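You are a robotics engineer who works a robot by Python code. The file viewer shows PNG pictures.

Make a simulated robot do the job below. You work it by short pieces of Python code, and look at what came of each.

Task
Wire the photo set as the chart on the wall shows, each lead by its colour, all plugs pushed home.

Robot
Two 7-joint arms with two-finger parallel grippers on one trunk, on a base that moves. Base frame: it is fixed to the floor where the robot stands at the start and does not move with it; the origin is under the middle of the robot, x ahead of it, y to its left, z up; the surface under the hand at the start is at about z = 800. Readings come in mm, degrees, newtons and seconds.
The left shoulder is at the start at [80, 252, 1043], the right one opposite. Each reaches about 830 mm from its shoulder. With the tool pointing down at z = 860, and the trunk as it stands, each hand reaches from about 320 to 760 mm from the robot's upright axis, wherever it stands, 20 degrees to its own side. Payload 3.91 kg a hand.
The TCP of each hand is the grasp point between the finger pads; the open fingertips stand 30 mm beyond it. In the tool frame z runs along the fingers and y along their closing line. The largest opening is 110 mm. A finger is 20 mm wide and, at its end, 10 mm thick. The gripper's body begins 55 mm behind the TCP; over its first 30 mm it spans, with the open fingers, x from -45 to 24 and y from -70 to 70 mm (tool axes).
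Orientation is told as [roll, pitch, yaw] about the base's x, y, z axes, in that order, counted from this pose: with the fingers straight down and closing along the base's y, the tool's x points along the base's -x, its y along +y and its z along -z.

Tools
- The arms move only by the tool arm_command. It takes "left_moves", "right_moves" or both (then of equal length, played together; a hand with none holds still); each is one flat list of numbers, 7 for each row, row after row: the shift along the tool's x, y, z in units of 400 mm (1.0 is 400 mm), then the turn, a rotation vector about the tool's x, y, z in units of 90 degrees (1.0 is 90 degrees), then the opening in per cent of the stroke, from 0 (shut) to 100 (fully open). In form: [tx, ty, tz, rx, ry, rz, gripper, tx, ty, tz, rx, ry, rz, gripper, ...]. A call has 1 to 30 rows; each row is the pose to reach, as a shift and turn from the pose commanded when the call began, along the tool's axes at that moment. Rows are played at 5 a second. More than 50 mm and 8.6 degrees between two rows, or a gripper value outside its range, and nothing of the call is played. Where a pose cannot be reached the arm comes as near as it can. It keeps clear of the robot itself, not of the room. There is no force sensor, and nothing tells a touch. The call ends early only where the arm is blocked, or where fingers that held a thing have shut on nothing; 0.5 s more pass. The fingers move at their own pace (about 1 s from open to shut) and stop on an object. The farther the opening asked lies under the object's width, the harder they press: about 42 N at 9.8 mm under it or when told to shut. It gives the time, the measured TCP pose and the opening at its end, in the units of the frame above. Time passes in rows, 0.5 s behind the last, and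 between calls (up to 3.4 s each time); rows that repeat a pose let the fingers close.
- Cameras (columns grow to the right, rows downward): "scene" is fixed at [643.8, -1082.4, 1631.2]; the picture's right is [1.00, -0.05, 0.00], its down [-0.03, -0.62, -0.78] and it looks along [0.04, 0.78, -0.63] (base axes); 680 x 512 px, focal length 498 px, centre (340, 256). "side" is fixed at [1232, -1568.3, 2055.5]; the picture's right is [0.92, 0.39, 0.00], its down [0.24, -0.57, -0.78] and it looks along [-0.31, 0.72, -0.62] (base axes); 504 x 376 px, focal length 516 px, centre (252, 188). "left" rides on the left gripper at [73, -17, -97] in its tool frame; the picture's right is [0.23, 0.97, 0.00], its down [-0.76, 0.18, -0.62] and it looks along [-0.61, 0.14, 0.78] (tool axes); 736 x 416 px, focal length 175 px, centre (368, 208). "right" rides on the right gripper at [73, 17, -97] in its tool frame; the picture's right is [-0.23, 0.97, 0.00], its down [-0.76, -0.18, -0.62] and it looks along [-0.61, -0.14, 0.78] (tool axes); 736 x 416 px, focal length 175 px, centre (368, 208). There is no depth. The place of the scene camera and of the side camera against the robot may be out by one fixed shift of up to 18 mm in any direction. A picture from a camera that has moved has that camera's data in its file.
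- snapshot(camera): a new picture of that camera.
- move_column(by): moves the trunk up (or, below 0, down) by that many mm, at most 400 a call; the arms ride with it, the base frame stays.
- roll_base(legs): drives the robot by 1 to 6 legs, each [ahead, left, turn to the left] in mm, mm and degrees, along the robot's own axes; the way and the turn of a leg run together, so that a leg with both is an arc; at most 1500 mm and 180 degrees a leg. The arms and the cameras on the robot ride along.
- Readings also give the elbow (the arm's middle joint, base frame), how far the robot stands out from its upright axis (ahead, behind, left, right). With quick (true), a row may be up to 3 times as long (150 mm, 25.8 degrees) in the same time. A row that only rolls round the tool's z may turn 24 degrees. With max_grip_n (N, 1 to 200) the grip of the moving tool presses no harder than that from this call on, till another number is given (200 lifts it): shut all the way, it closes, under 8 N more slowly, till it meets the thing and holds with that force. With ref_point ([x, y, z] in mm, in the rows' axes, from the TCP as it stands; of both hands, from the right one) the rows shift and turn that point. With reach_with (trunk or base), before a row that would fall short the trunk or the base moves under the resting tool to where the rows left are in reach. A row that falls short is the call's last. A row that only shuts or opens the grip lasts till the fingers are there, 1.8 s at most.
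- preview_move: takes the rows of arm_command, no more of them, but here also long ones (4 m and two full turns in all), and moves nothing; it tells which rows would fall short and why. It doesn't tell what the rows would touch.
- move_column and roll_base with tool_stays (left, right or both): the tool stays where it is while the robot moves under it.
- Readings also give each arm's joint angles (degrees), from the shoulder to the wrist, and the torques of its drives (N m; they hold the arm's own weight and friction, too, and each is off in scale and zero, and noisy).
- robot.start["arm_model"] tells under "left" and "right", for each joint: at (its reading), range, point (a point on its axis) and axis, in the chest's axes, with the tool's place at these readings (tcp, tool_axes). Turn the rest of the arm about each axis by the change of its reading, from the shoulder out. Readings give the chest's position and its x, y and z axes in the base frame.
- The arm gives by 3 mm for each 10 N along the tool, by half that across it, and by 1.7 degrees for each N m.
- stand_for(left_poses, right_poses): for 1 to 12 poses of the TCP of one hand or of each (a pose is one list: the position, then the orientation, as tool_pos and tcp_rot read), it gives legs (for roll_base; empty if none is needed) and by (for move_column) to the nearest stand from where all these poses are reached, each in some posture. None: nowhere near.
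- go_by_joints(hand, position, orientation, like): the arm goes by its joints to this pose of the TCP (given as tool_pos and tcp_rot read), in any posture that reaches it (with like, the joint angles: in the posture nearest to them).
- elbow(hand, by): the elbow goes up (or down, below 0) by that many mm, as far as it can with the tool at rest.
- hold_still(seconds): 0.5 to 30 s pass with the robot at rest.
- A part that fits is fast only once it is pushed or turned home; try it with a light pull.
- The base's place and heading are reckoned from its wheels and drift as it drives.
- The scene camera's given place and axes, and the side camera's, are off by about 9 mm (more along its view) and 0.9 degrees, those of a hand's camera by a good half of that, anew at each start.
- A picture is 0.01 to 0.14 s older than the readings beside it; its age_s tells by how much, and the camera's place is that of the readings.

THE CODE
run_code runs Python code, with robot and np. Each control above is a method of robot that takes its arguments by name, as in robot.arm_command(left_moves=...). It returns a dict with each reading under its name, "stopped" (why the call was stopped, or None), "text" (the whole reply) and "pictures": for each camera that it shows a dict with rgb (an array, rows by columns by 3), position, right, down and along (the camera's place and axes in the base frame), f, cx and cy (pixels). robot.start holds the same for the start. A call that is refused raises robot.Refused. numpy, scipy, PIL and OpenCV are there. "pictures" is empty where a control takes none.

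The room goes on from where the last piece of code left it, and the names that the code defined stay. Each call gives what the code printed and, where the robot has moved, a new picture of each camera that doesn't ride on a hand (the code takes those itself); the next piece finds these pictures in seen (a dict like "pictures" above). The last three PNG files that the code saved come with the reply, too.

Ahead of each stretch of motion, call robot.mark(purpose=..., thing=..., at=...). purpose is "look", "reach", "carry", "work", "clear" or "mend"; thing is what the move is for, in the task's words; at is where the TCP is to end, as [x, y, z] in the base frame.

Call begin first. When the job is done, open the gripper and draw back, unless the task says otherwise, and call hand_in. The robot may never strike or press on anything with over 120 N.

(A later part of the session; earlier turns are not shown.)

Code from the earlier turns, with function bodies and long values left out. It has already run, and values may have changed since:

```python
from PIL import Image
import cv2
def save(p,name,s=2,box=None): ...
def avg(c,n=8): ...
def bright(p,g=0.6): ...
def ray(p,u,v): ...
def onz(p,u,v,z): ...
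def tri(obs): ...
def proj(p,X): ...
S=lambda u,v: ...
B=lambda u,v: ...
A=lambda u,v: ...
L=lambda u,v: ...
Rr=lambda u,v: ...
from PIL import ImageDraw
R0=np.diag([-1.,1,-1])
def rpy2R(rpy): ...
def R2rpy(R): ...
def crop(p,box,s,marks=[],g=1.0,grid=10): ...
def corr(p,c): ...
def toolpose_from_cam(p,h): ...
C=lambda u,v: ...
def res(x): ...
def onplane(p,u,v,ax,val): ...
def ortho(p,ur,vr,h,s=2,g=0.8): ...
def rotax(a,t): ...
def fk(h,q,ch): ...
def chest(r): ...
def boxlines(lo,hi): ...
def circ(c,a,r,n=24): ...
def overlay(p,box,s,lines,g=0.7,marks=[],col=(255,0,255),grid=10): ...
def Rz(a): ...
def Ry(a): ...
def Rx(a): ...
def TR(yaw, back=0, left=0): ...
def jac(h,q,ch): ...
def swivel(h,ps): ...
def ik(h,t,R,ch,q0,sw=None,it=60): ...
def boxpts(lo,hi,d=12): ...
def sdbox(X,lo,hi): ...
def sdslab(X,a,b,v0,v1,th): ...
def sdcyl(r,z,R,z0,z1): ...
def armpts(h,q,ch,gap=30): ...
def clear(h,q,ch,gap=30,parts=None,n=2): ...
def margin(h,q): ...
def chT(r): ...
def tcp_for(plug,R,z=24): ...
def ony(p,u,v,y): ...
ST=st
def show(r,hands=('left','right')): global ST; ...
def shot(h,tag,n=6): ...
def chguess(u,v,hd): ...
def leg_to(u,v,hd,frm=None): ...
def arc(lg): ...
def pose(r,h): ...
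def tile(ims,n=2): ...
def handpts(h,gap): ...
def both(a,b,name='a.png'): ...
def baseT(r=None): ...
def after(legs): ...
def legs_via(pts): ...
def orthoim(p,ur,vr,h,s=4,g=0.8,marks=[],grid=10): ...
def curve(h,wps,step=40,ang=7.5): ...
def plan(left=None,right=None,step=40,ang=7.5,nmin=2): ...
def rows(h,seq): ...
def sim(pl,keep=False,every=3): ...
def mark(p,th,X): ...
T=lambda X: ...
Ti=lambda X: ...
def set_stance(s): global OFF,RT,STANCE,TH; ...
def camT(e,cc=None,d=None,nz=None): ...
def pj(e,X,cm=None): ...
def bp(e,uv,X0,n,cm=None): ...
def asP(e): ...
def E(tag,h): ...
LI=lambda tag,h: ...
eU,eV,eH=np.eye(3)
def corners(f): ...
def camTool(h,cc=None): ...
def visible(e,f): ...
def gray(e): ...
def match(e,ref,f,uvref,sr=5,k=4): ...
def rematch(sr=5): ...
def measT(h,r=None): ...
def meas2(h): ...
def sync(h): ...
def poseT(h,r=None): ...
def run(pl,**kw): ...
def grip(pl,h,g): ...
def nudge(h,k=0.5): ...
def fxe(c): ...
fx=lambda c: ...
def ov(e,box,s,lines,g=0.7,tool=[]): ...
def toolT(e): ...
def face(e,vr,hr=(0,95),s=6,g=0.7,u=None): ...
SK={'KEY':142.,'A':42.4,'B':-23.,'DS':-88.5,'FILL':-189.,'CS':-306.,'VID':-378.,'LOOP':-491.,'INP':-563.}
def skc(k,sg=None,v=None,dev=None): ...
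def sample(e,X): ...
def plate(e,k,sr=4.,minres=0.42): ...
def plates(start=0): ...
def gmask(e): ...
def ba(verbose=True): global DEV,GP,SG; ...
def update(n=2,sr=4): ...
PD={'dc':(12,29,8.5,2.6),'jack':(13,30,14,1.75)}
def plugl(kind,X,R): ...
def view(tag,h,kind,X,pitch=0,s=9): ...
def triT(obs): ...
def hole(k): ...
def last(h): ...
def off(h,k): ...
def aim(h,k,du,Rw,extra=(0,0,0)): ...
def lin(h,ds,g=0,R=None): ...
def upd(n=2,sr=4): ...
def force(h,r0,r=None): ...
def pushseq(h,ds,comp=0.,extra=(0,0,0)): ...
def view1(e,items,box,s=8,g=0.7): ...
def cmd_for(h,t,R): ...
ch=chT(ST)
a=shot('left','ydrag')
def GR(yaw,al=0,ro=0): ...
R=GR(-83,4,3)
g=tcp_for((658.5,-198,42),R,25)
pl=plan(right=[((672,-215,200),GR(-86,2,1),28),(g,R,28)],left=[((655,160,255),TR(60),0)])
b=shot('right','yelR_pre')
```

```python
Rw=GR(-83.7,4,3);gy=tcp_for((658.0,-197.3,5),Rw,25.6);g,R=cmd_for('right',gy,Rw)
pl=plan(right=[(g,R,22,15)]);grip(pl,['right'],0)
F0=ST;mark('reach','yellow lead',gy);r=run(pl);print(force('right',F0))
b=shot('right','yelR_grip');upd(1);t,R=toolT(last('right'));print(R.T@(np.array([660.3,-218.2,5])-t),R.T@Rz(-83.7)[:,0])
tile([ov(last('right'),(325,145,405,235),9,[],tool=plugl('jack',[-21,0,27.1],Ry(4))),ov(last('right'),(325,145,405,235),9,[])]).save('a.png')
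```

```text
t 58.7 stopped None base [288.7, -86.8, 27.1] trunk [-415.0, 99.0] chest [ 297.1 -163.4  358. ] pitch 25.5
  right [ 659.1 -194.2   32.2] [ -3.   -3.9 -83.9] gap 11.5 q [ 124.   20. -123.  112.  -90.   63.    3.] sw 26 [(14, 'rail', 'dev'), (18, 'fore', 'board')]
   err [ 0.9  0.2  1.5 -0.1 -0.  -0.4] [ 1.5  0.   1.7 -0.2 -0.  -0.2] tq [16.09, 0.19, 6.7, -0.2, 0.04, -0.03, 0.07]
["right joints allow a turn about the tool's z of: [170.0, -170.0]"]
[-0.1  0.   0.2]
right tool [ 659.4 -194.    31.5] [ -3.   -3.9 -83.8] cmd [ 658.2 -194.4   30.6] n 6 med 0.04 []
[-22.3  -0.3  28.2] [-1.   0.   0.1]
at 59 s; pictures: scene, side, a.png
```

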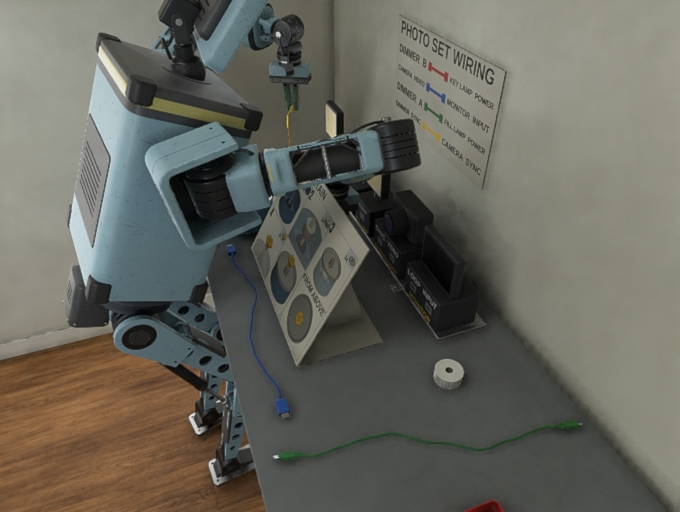

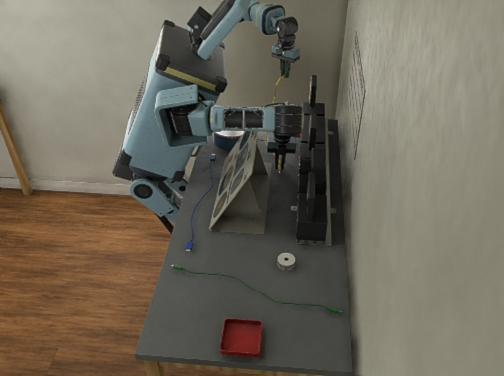

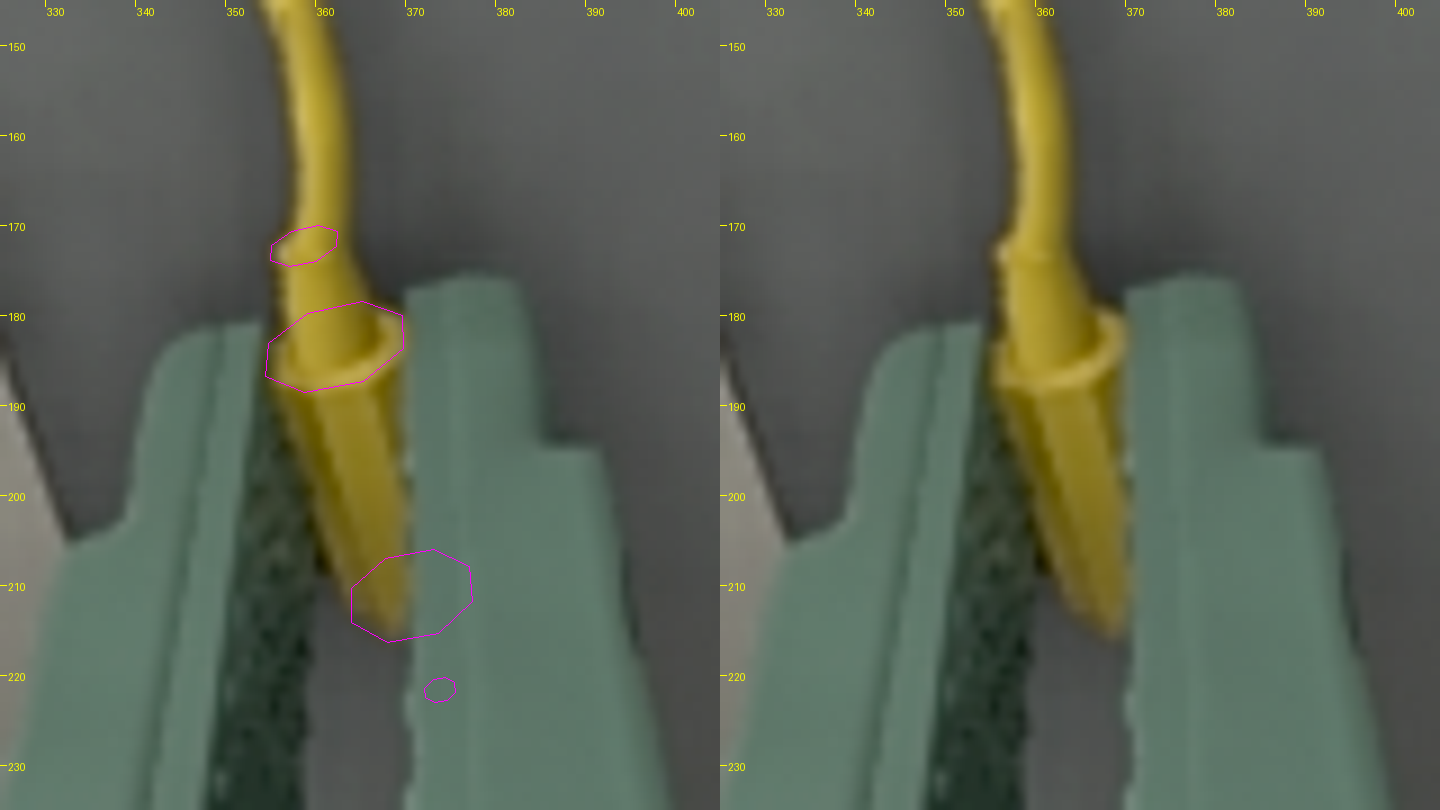

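```python
nudge('right');SK['CS']=-307.;SK['VID']=-379.
TIP={'right':np.array([-35.7,0,28.9]),'left':np.array([-34,0,26.8])}
Rl=TR(0);Rr_=GR(0,4,6);gl=hole('DS')+[-6,0,0]-Rl@TIP['left'];gr=hole('CS')+[-6,0,0]-Rr_@TIP['right']
pl=plan(left=[((675,30,190),TR(25),0),((690,-70,125),TR(3),0),(gl,Rl,0,18)],right=[((664,-210,62),GR(-78,4,3),0,15),((688,-275,80),GR(-35,4,5),0),(gr,Rr_,0)],step=28);sim(pl,True,2)
for d in(0,20): t=gr+[d,0,0];print(clear('right',ik('right',t,Rr_,chT(ST),ST['right_joint angles'],24)[0],chT(ST),12,n=4))
```

```text
left 1 [660.6 123.5 239.3] [ 136.   49. -101.  114.  -76.   89.  -76.] m 26 sw 8 [(83, 'fing', 'lampK'), (85, 'rail', 'lampK')]
left 3 [668.   75.6 215.2] [131.  42. -99. 114. -79.  87. -82.] m 28 sw 8 [(72, 'box', 'lampK'), (78, 'rail', 'lampK')]
left 5 [675.2  28.8 189.3] [127.  34. -98. 112. -82.  85. -89.] m 30 sw 8 [(67, 'box', 'lampK'), (83, 'fing', 'dev')]
left 7 [682.4 -23.5 161.2] [123.  26. -98. 108. -85.  83. -93.] m 31 sw 8 [(58, 'fing', 'dev'), (76, 'cam', 'board')]
left 9 [688.9 -65.7 131. ] [ 120.   18. -100.  103.  -88.   81. -101.] m 33 sw 8 [(38, 'fing', 'dev'), (49, 'cam', 'board')]
left 11 [694.  -82.7  99.4] [ 117.   15. -101.  100.  -91.   79. -104.] m 36 sw 8 [(32, 'fing', 'dev'), (42, 'cam', 'board')]
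left 13 [697.  -87.9  74.5] [ 114.   13. -103.   97.  -93.   77. -105.] m 36 sw 8 [(29, 'fing', 'dev'), (41, 'box', 'dev')]
right 1 [ 661.8 -203.5   54. ] [ 127.   22. -122.  115.  -89.   64.   -2.] m 24 sw 26 [(21, 'fore', 'board'), (21, 'rail', 'dev')]
right 3 [ 668.1 -220.9   67.8] [ 129.   25. -122.  117.  -88.   66.  -14.] m 24 sw 26 [(28, 'fore', 'board'), (31, 'rail', 'dev')]
right 5 [ 677.7 -245.2   75.6] [ 130.   29. -123.  118.  -89.   67.  -31.] m 23 sw 26 [(26, 'rail', 'lampF'), (33, 'fore', 'board')]
right 7 [ 686.2 -268.5   79.7] [ 132.   33. -124.  120.  -90.   68.  -48.] m 22 sw 26 [(24, 'rail', 'lampF'), (29, 'fing', 'dev')]
right 9 [ 690.2 -284.5   79.7] [ 132.   36. -125.  121.  -92.   68.  -63.] m 21 sw 26 [(18, 'box', 'lens'), (27, 'fing', 'dev')]
right 11 [ 692.8 -297.2   77.6] [ 133.   38. -126.  122.  -95.   68.  -77.] m 20 sw 26 [(10, 'box', 'lens'), (27, 'rail', 'lens')]
right 13 [ 693.6 -304.2   73.9] [ 133.   39. -127.  123.  -97.   67.  -88.] m 19 sw 26 [(9, 'box', 'lens'), (22, 'rail', 'lens')]
every row is in reach
[(9, 'box', 'lens'), (22, 'rail', 'lens'), (25, 'cam', 'strut'), (26, 'fore', 'board')]
[(2, 'rail', 'lens'), (8, 'box', 'lens'), (11, 'fing', 'dev'), (15, 'fing', 'lens')]
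at 59 s; pictures: scene, side
```

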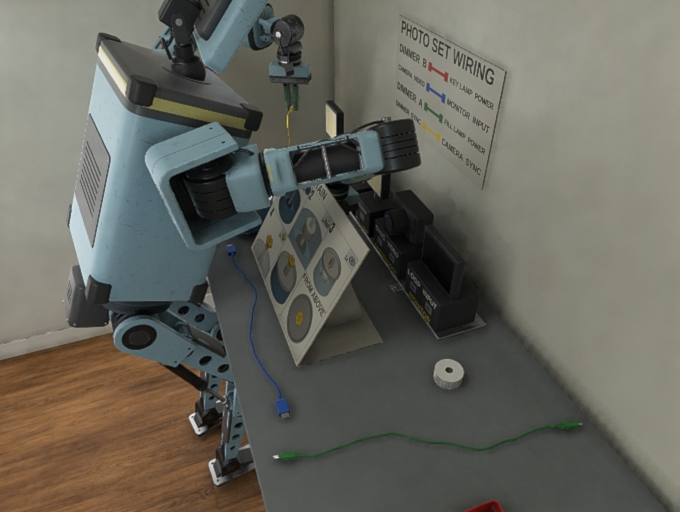

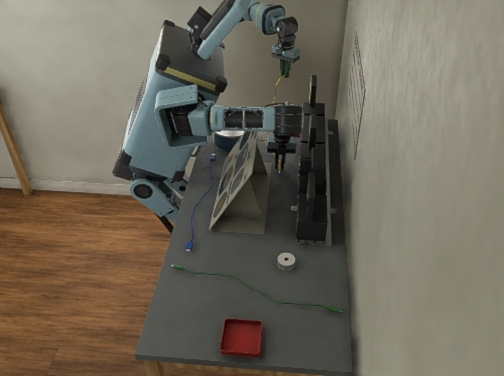

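```python
gl=gl+[2,0,0];gr=gr+[2,0,0]
pl=plan(left=[((675,30,190),TR(25),0),((690,-70,125),TR(3),0),(gl,Rl,0,18)],right=[((664,-210,62),GR(-78,4,3),0,15),((688,-275,80),GR(-35,4,5),0),(gr,Rr_,0)],step=28)
mark('carry','yellow lead',gl);r=run(pl)
a=shot('left','y_pre');b=shot('right','y_pre');both(a,b);upd();print(off('left','DS'),off('right','CS'),SK)
PIT={'left':0,'right':4}
def views(tag,kind,s=9):
    n=HP if kind=='hdmi' else PD[kind][2]
    tile(sum([view(tag,h,kind,TIP[h]+Ry(PIT[h])@[n,0,0],PIT[h],s) for h in('right','left')],[])).save('b.png')
views('y_pre','jack')
```

```text
t 61.9 stopped None base [288.7, -86.8, 27.1] trunk [-415.0, 99.0] chest [ 294.8 -163.4  359.9] pitch 25.2
  left [697.1 -87.   74.8] [-0.1 -0.2 -0.2] gap 11.5 q [ 118.   12. -108.   97.  -90.   72. -106.] sw 14 [(29, 'fing', 'dev'), (41, 'box', 'dev')]
  right [ 694.9 -303.3   73.4] [-5.7 -3.9  0.6] gap 11.6 q [ 131.   40. -126.  123.  -98.   68.  -89.] sw 25 [(10, 'box', 'lens'), (21, 'rail', 'lens')]
   err [-1.8  0.9  0.3 -0.1 -0.2 -0.2] [-1.8 -0.7  0.  -0.1 -0.2 -0.2] tq [15.48, -0.41, 8.6, -0.91, -0.17, 0.09, 0.08]
   err [-0.6  0.9 -0.5  0.3  0.1  0.2] [-0.1  0.9 -0.1  0.3  0.   0.2] tq [16.07, -1.45, 6.87, -0.46, -0.05, 0.14, 0.05]
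["left joints allow a turn about the tool's z of: [60.0, -280.0]", "right joints allow a turn about the tool's z of: [260.0, -80.0]"]
left tool [697.1 -88.2  74.7] [-0.1 -0.1 -0.2] cmd [698.9 -87.8  74.5] n 13 med 0.07 ['A', 'FILL', 'CS']
right tool [ 695.  -303.1   73.2] [-5.7 -3.9  0.6] cmd [ 695.5 -304.2   73.9] n 12 med 0.04 ['FILL', 'VID']
[-5.8 -0.6  0.2] [-4.6  1.3 -0.9] {'KEY': np.float64(141.7), 'A': np.float64(42.49571991816067), 'B': np.float64(-22.45887125266927), 'DS': np.float64(-87.742791564164), 'FILL': np.float64(-187.81541833651252), 'CS': np.float64(-306.85937348665345), 'VID': np.float64(-378.9133367773456), 'LOOP': np.float64(-491.0), 'INP': np.float64(-563.0)}
at 62 s; pictures: scene, side, a.png, b.png
```

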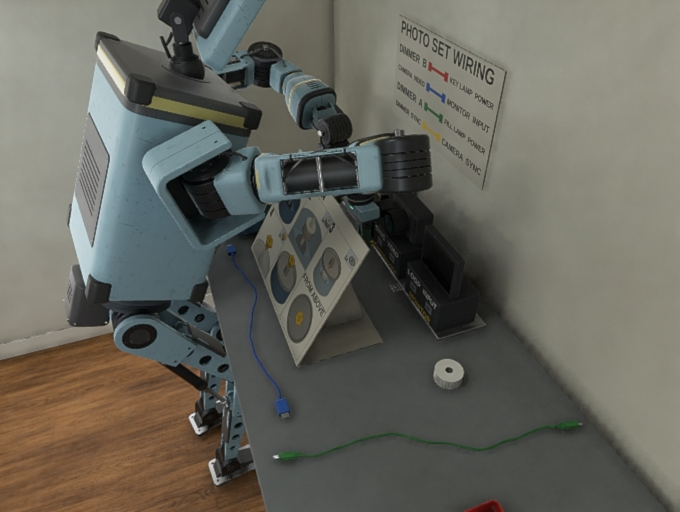

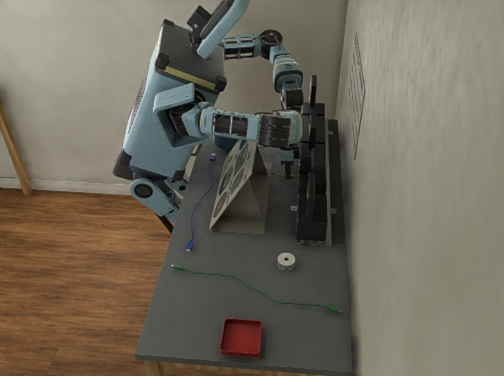

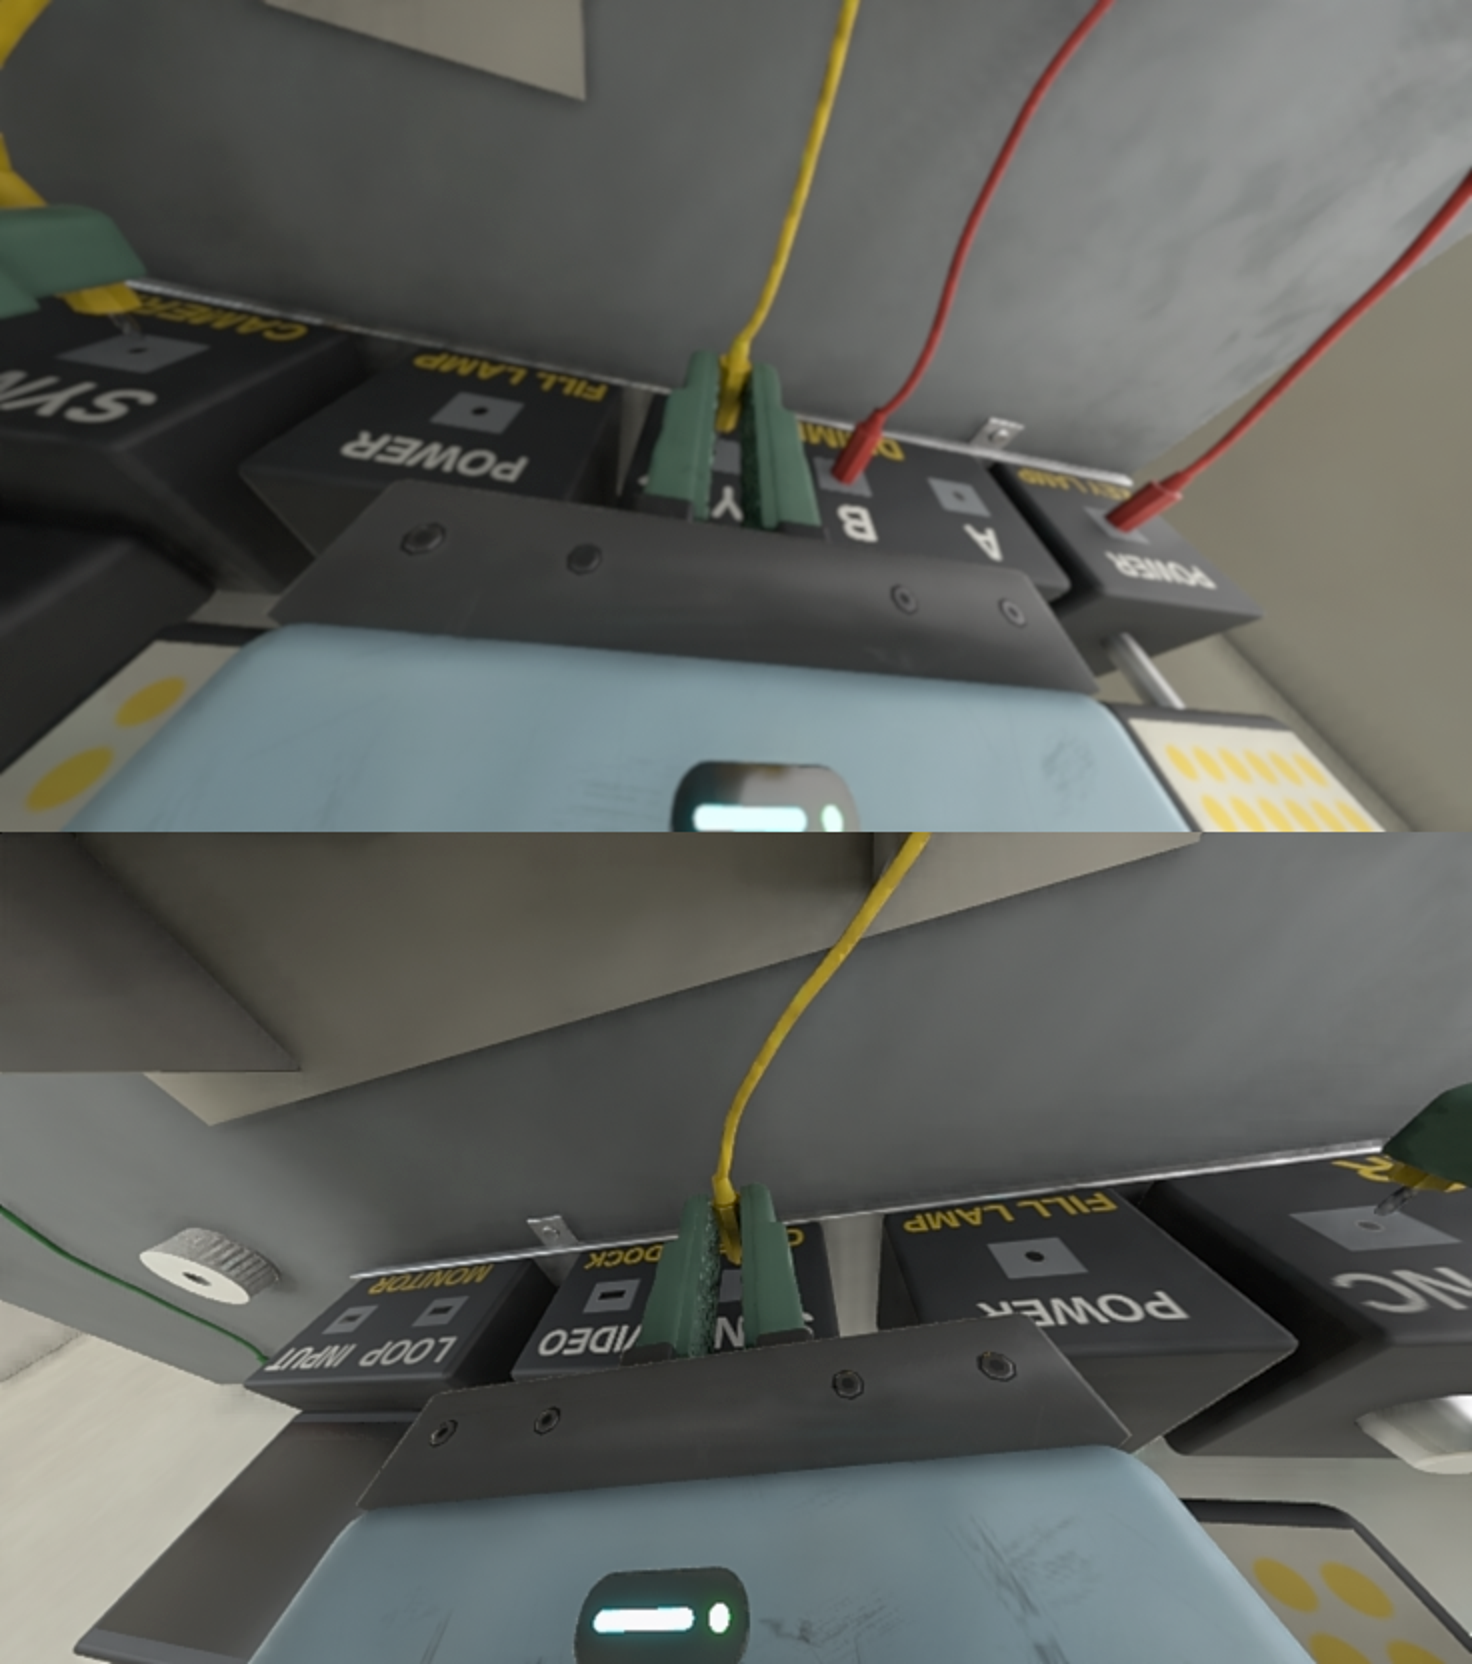

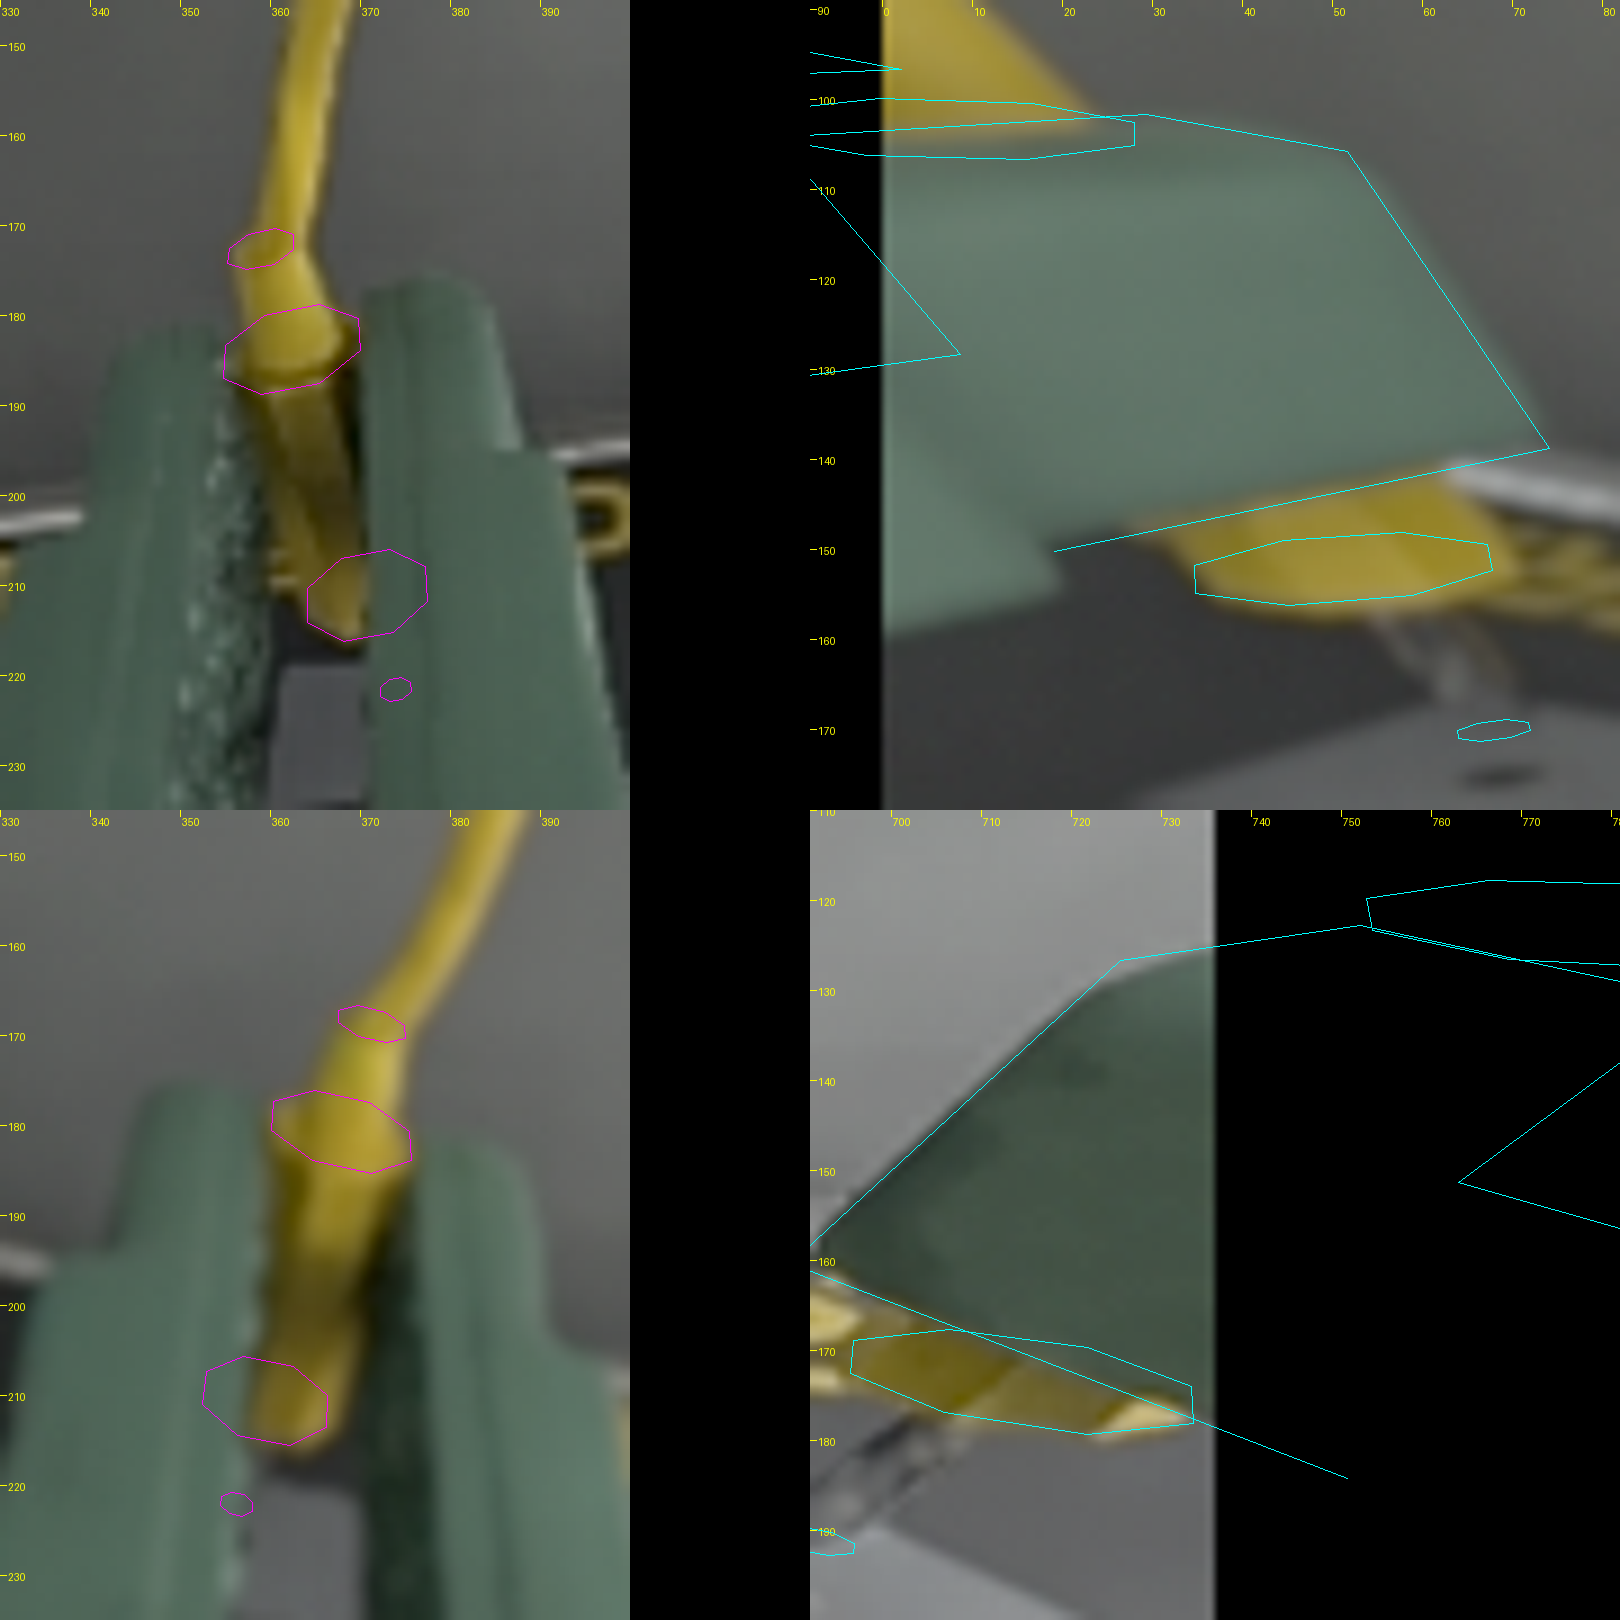

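```python
def cross(tag,h,k,kind,s=14,w=28):
    o='left' if h=='right' else 'right';e=E(tag,h);eo=E(tag,o);t,R=toolT(e);tip=t+R@TIP[h]
    # picture of the other camera laid on the upright plane through the plug's axis
    Uu,Hh=np.meshgrid(np.arange(700,745,1/16),np.arange(62,33,-1/16));X=np.stack([Uu,Uu*0+tip[1],Hh],-1)
    m=(pj(eo,X)-.5).astype(np.float32);im=cv2.remap(eo['p']['rgb'],m[...,0],m[...,1],cv2.INTER_CUBIC).astype(float)
    lo,hi=np.percentile(im[im>0],[1,99]);im=Image.fromarray((255*np.clip((im-lo)/(hi-lo),0,1)**0.7).astype(np.uint8));d=ImageDraw.Draw(im)
    f=lambda u,hh:((u-700)*16,(62-hh)*16)
    n=HP if kind=='hdmi' else PD[kind][2]
    for l in plugl(kind,TIP[h]+Ry(PIT[h])@[n,0,0],Ry(PIT[h])):
        Y=bp(eo,pj(eo,l@R.T+t),tip,eV);d.line([f(y[0],y[2]) for y in Y],fill=(0,255,255))
    b=tip+R@Ry(PIT[h])@[30,0,0];d.line([f(tip[0],tip[2]),f(b[0],b[2])],fill=(255,0,255))
    for hh in range(34,62,2): d.text((0,f(0,hh)[1]-5),'-%d'%hh,fill=(255,255,0))
    return im
tile([cross('y_pre','right','CS','jack'),cross('y_pre','left','DS','jack')]).save('a.png')
tile([face(E('y_pre','right'),(-600,-280),(10,90),5),face(E('y_pre','left'),(-340,-20),(10,90),5)],1).save('b.png')
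```

```text
at 62 s; pictures: a.png, b.png
```

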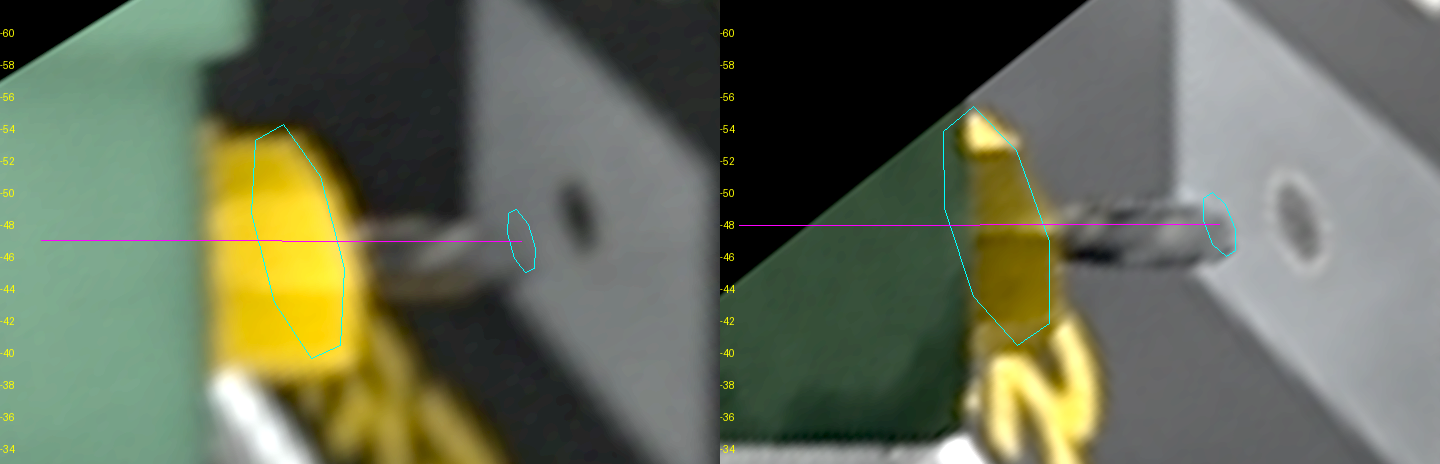

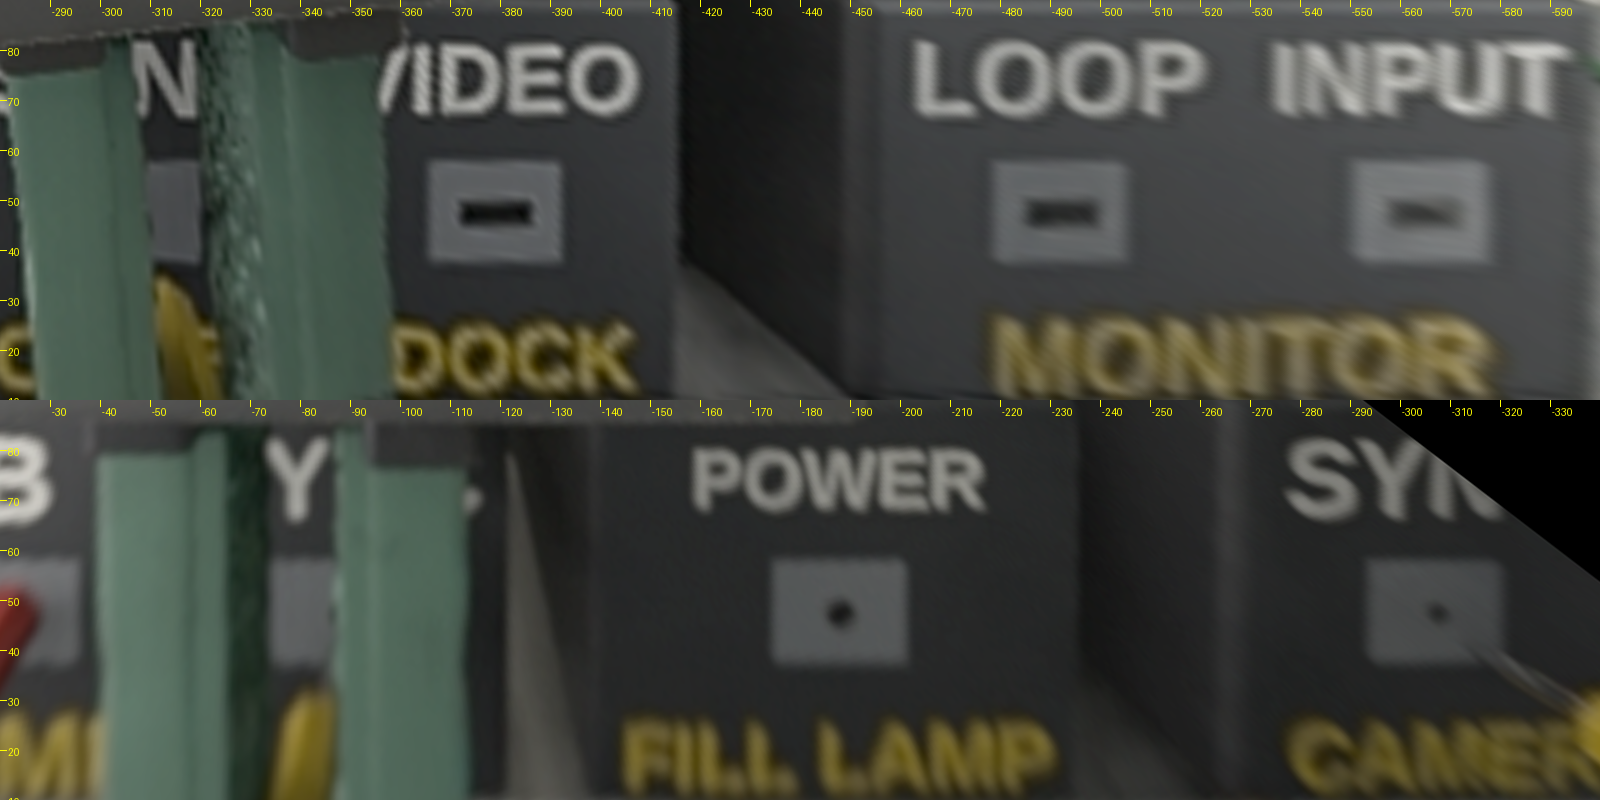

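```python
TIP={'right':np.array([-36.4,0,30.0]),'left':np.array([-34.6,0,27.5])};SK['LOOP']=-492.;SK['INP']=-564.
gl,Rl=aim('left','DS',-1.8,TR(0));gr,Rr_=aim('right','CS',-1.8,GR(0,4.5,6))
pl=plan(left=[(gl,Rl,0)],right=[(gr,Rr_,0)],nmin=2)
mark('carry','yellow lead',gl);r=run(pl)
a=shot('left','y_m');b=shot('right','y_m');upd();print(off('left','DS'),off('right','CS'))
tile([cross('y_m','right','CS','jack'),cross('y_m','left','DS','jack')]).save('a.png')
```

```text
t 62.6 stopped None base [288.7, -86.8, 27.1] trunk [-415.0, 99.0] chest [ 294.7 -163.   359.9] pitch 25.2
  left [701.7 -87.1  76.7] [-0.1 -0.1 -0.1] gap 11.5 q [ 118.   12. -108.   96.  -89.   73. -107.] sw 14 [(25, 'fing', 'dev'), (39, 'box', 'knobs')]
  right [ 698.  -305.    73.6] [-5.9 -4.4  0.5] gap 11.6 q [ 131.   40. -126.  122.  -98.   68.  -89.] sw 25 [(10, 'box', 'lens'), (20, 'rail', 'lens')]
   err [-0.6  0.3  1.6 -0.2 -0.2 -0.3] [-0.7 -0.3  0.4 -0.3 -0.3 -0.3] tq [15.56, 0.06, 8.88, -1.03, -0.09, 0.14, 0.04]
   err [ 0.7  0.1 -1.8  0.5  0.1  0.2] [-0.   1.5 -0.8  0.5  0.   0.2] tq [15.47, -1.39, 5.95, 0.34, 0.02, 0.01, -0.01]
["left joints allow a turn about the tool's z of: [60.0, -280.0]", "right joints allow a turn about the tool's z of: [260.0, -80.0]"]
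left tool [701.5 -87.1  75.9] [-0.1 -0.1 -0.1] cmd [702.3 -87.3  75.1] n 12 med 0.07 ['A', 'FILL', 'CS']
right tool [ 697.3 -303.8   74.2] [-5.9 -4.4  0.5] cmd [ 697.3 -305.    75.4] n 22 med 0.05 ['FILL', 'VID']
[-0.8  0.5  0.7] [-1.4  0.2 -0.5]
at 63 s; pictures: scene, side, a.png
```

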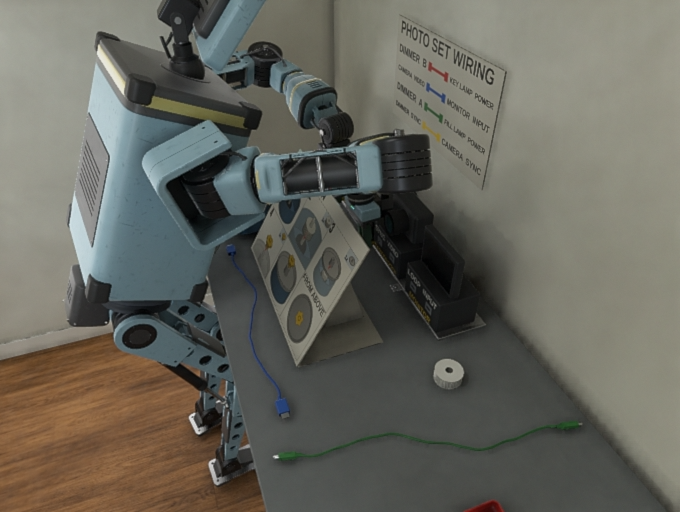

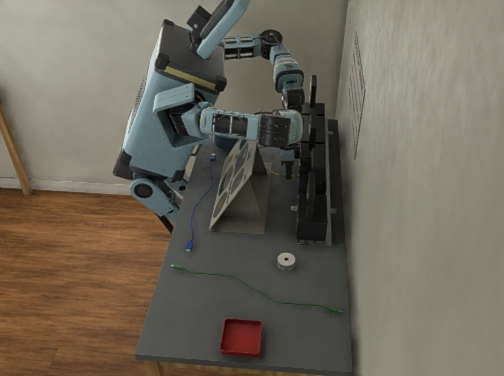

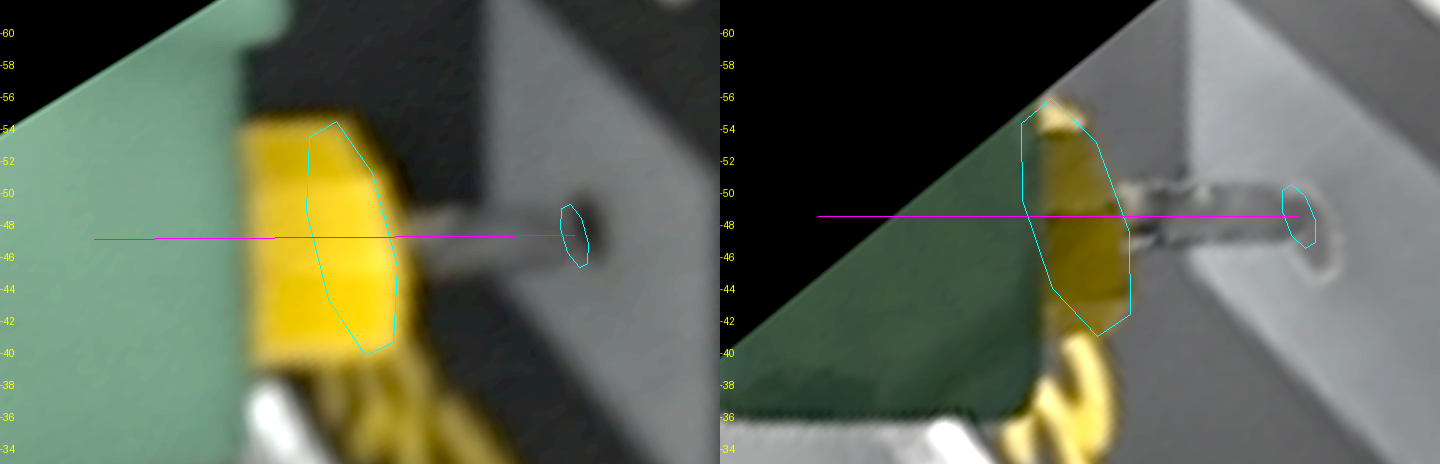

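```python
F0=ST
pl={'right':pushseq('right',[0.3,2,4.5,7,9],0,(0,-0.2,0.6)),'left':pushseq('left',[0.01,1.2,3.5,6,8],0,(0,-0.4,-0.8))}
mark('work','yellow lead',pl['left'][-1][0]);r=run(pl);print(force('left',F0),force('right',F0))
a=shot('left','y_1');b=shot('right','y_1');upd();print(off('left','DS'),off('right','CS'))
tile([cross('y_1','right','CS','jack'),cross('y_1','left','DS','jack')]).save('a.png')
```

```text
t 64.0 stopped None base [288.7, -86.8, 27.1] trunk [-415.0, 99.0] chest [ 293.8 -163.6  361.3] pitch 25.1
  right [ 703.  -304.3   76.1] [-5.9 -4.2  0.5] gap 11.6 q [ 131.   40. -126.  121.  -97.   68.  -90.] sw 25 [(9, 'box', 'lens'), (13, 'rail', 'lens')]
  left [708.3 -87.7  75.7] [0.1 0.1 0.1] gap 11.5 q [ 117.   12. -107.   94.  -89.   73. -108.] sw 14 [(17, 'fing', 'dev'), (33, 'rail', 'lampF')]
   err [-3.3  0.9  0.1  0.5  0.3  0.2] [-3.8  0.6  0.2  0.6  0.3  0.5] tq [17.13, -0.5, 7.04, -1.64, -0.84, 0.34, -0.01]
   err [-2.  -0.   1.4 -0.  -0.  -0.1] [-0.1 -1.  -0.2 -0.1 -0.  -0.1] tq [16.16, -1.24, 9.46, -1.54, -0.56, -0.65, -0.01]
["left joints allow a turn about the tool's z of: [60.0, -280.0]", "right joints allow a turn about the tool's z of: [260.0, -80.0]"]
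[ 3.2 -2.9 -1.4] [ 4.2 -1.3  2.5]
left tool [709.  -87.9  75.2] [0.1 0.1 0.1] cmd [710.4 -87.6  74.3] n 11 med 0.04 ['A', 'FILL']
right tool [ 703.1 -304.1   75.3] [-5.8 -4.2  0.6] cmd [ 706.3 -305.2   76. ] n 22 med 0.07 ['FILL', 'VID']
[ 6.5 -0.1 -0.2] [4.3 0.  0.4]
at 64 s; pictures: scene, side, a.png
```

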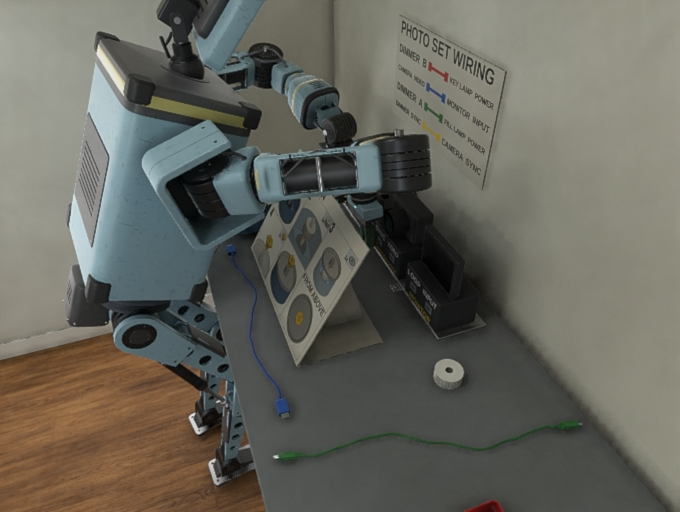

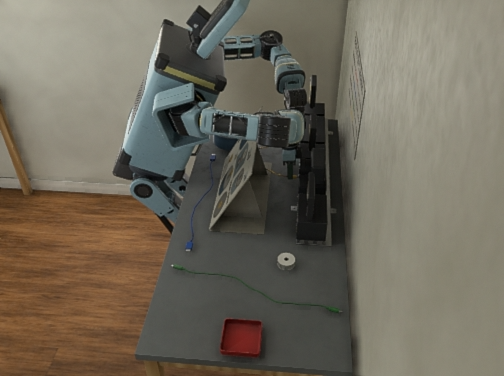

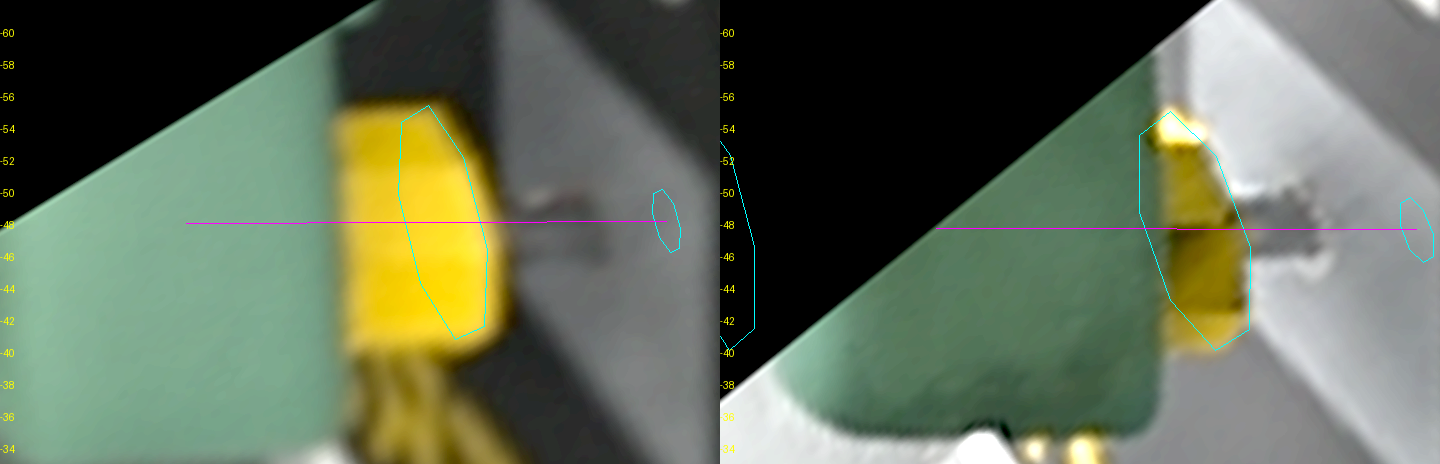

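```python
pl={'right':pushseq('right',[3,7,11,15,18,21],1.5),'left':pushseq('left',[3,6,9.5,13,16,18.5],1.3)}
mark('work','yellow lead',hole('DS')+[-20,0,27]);r=run(pl);print(force('left',F0),force('right',F0))
a=shot('left','y_2');b=shot('right','y_2');upd();print(off('left','DS'),off('right','CS'))
tile([cross('y_2','right','CS','jack'),cross('y_2','left','DS','jack')]).save('a.png');views('y_2','jack',7)
```

```text
t 65.5 stopped None base [287.6, -86.4, 27.4] trunk [-415.0, 99.0] chest [ 289.7 -162.8  360.7] pitch 25.0
  right [ 713.7 -303.4   74.3] [-6.  -4.1  0.6] gap 11.6 q [ 130.   39. -125.  118.  -96.   68.  -93.] sw 25 [(3, 'rail', 'lens'), (9, 'box', 'lens')]
  left [716.2 -88.1  75.1] [0.3 0.1 0.2] gap 11.5 q [ 117.   11. -107.   91.  -88.   74. -110.] sw 14 [(10, 'fing', 'dev'), (26, 'rail', 'lampF')]
   err [-13.    1.8  -0.7   0.4   1.9   0.3] [-14.7   2.    0.    0.4   1.9   0.4] tq [23.43, 1.49, 9.9, -10.8, -5.08, 0.11, -0.01]
   err [-12.1  -0.5   1.6   0.2   1.3  -0. ] [-12.8  -0.7   1.8   0.2   1.1  -0.1] tq [20.2, 1.17, 11.6, -7.28, -3.49, -2.19, -0.07]
["left joints allow a turn about the tool's z of: [60.0, -280.0]", "right joints allow a turn about the tool's z of: [270.0, -80.0]"]
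[19.4 -4.5 -1.9] [26.1 -1.5  2.3]
left tool [716.5 -88.   75.2] [0.3 0.1 0.1] cmd [728.3 -87.7  73.5] n 14 med 0.07 ['A', 'FILL']
right tool [ 712.9 -304.    75.2] [-6.1 -4.2  0.6] cmd [ 726.7 -305.3   75. ] n 26 med 0.04 ['FILL', 'VID']
[14. -0. -0.] [14.   0.1  0.3]
at 66 s; pictures: scene, side, a.png, b.png
```

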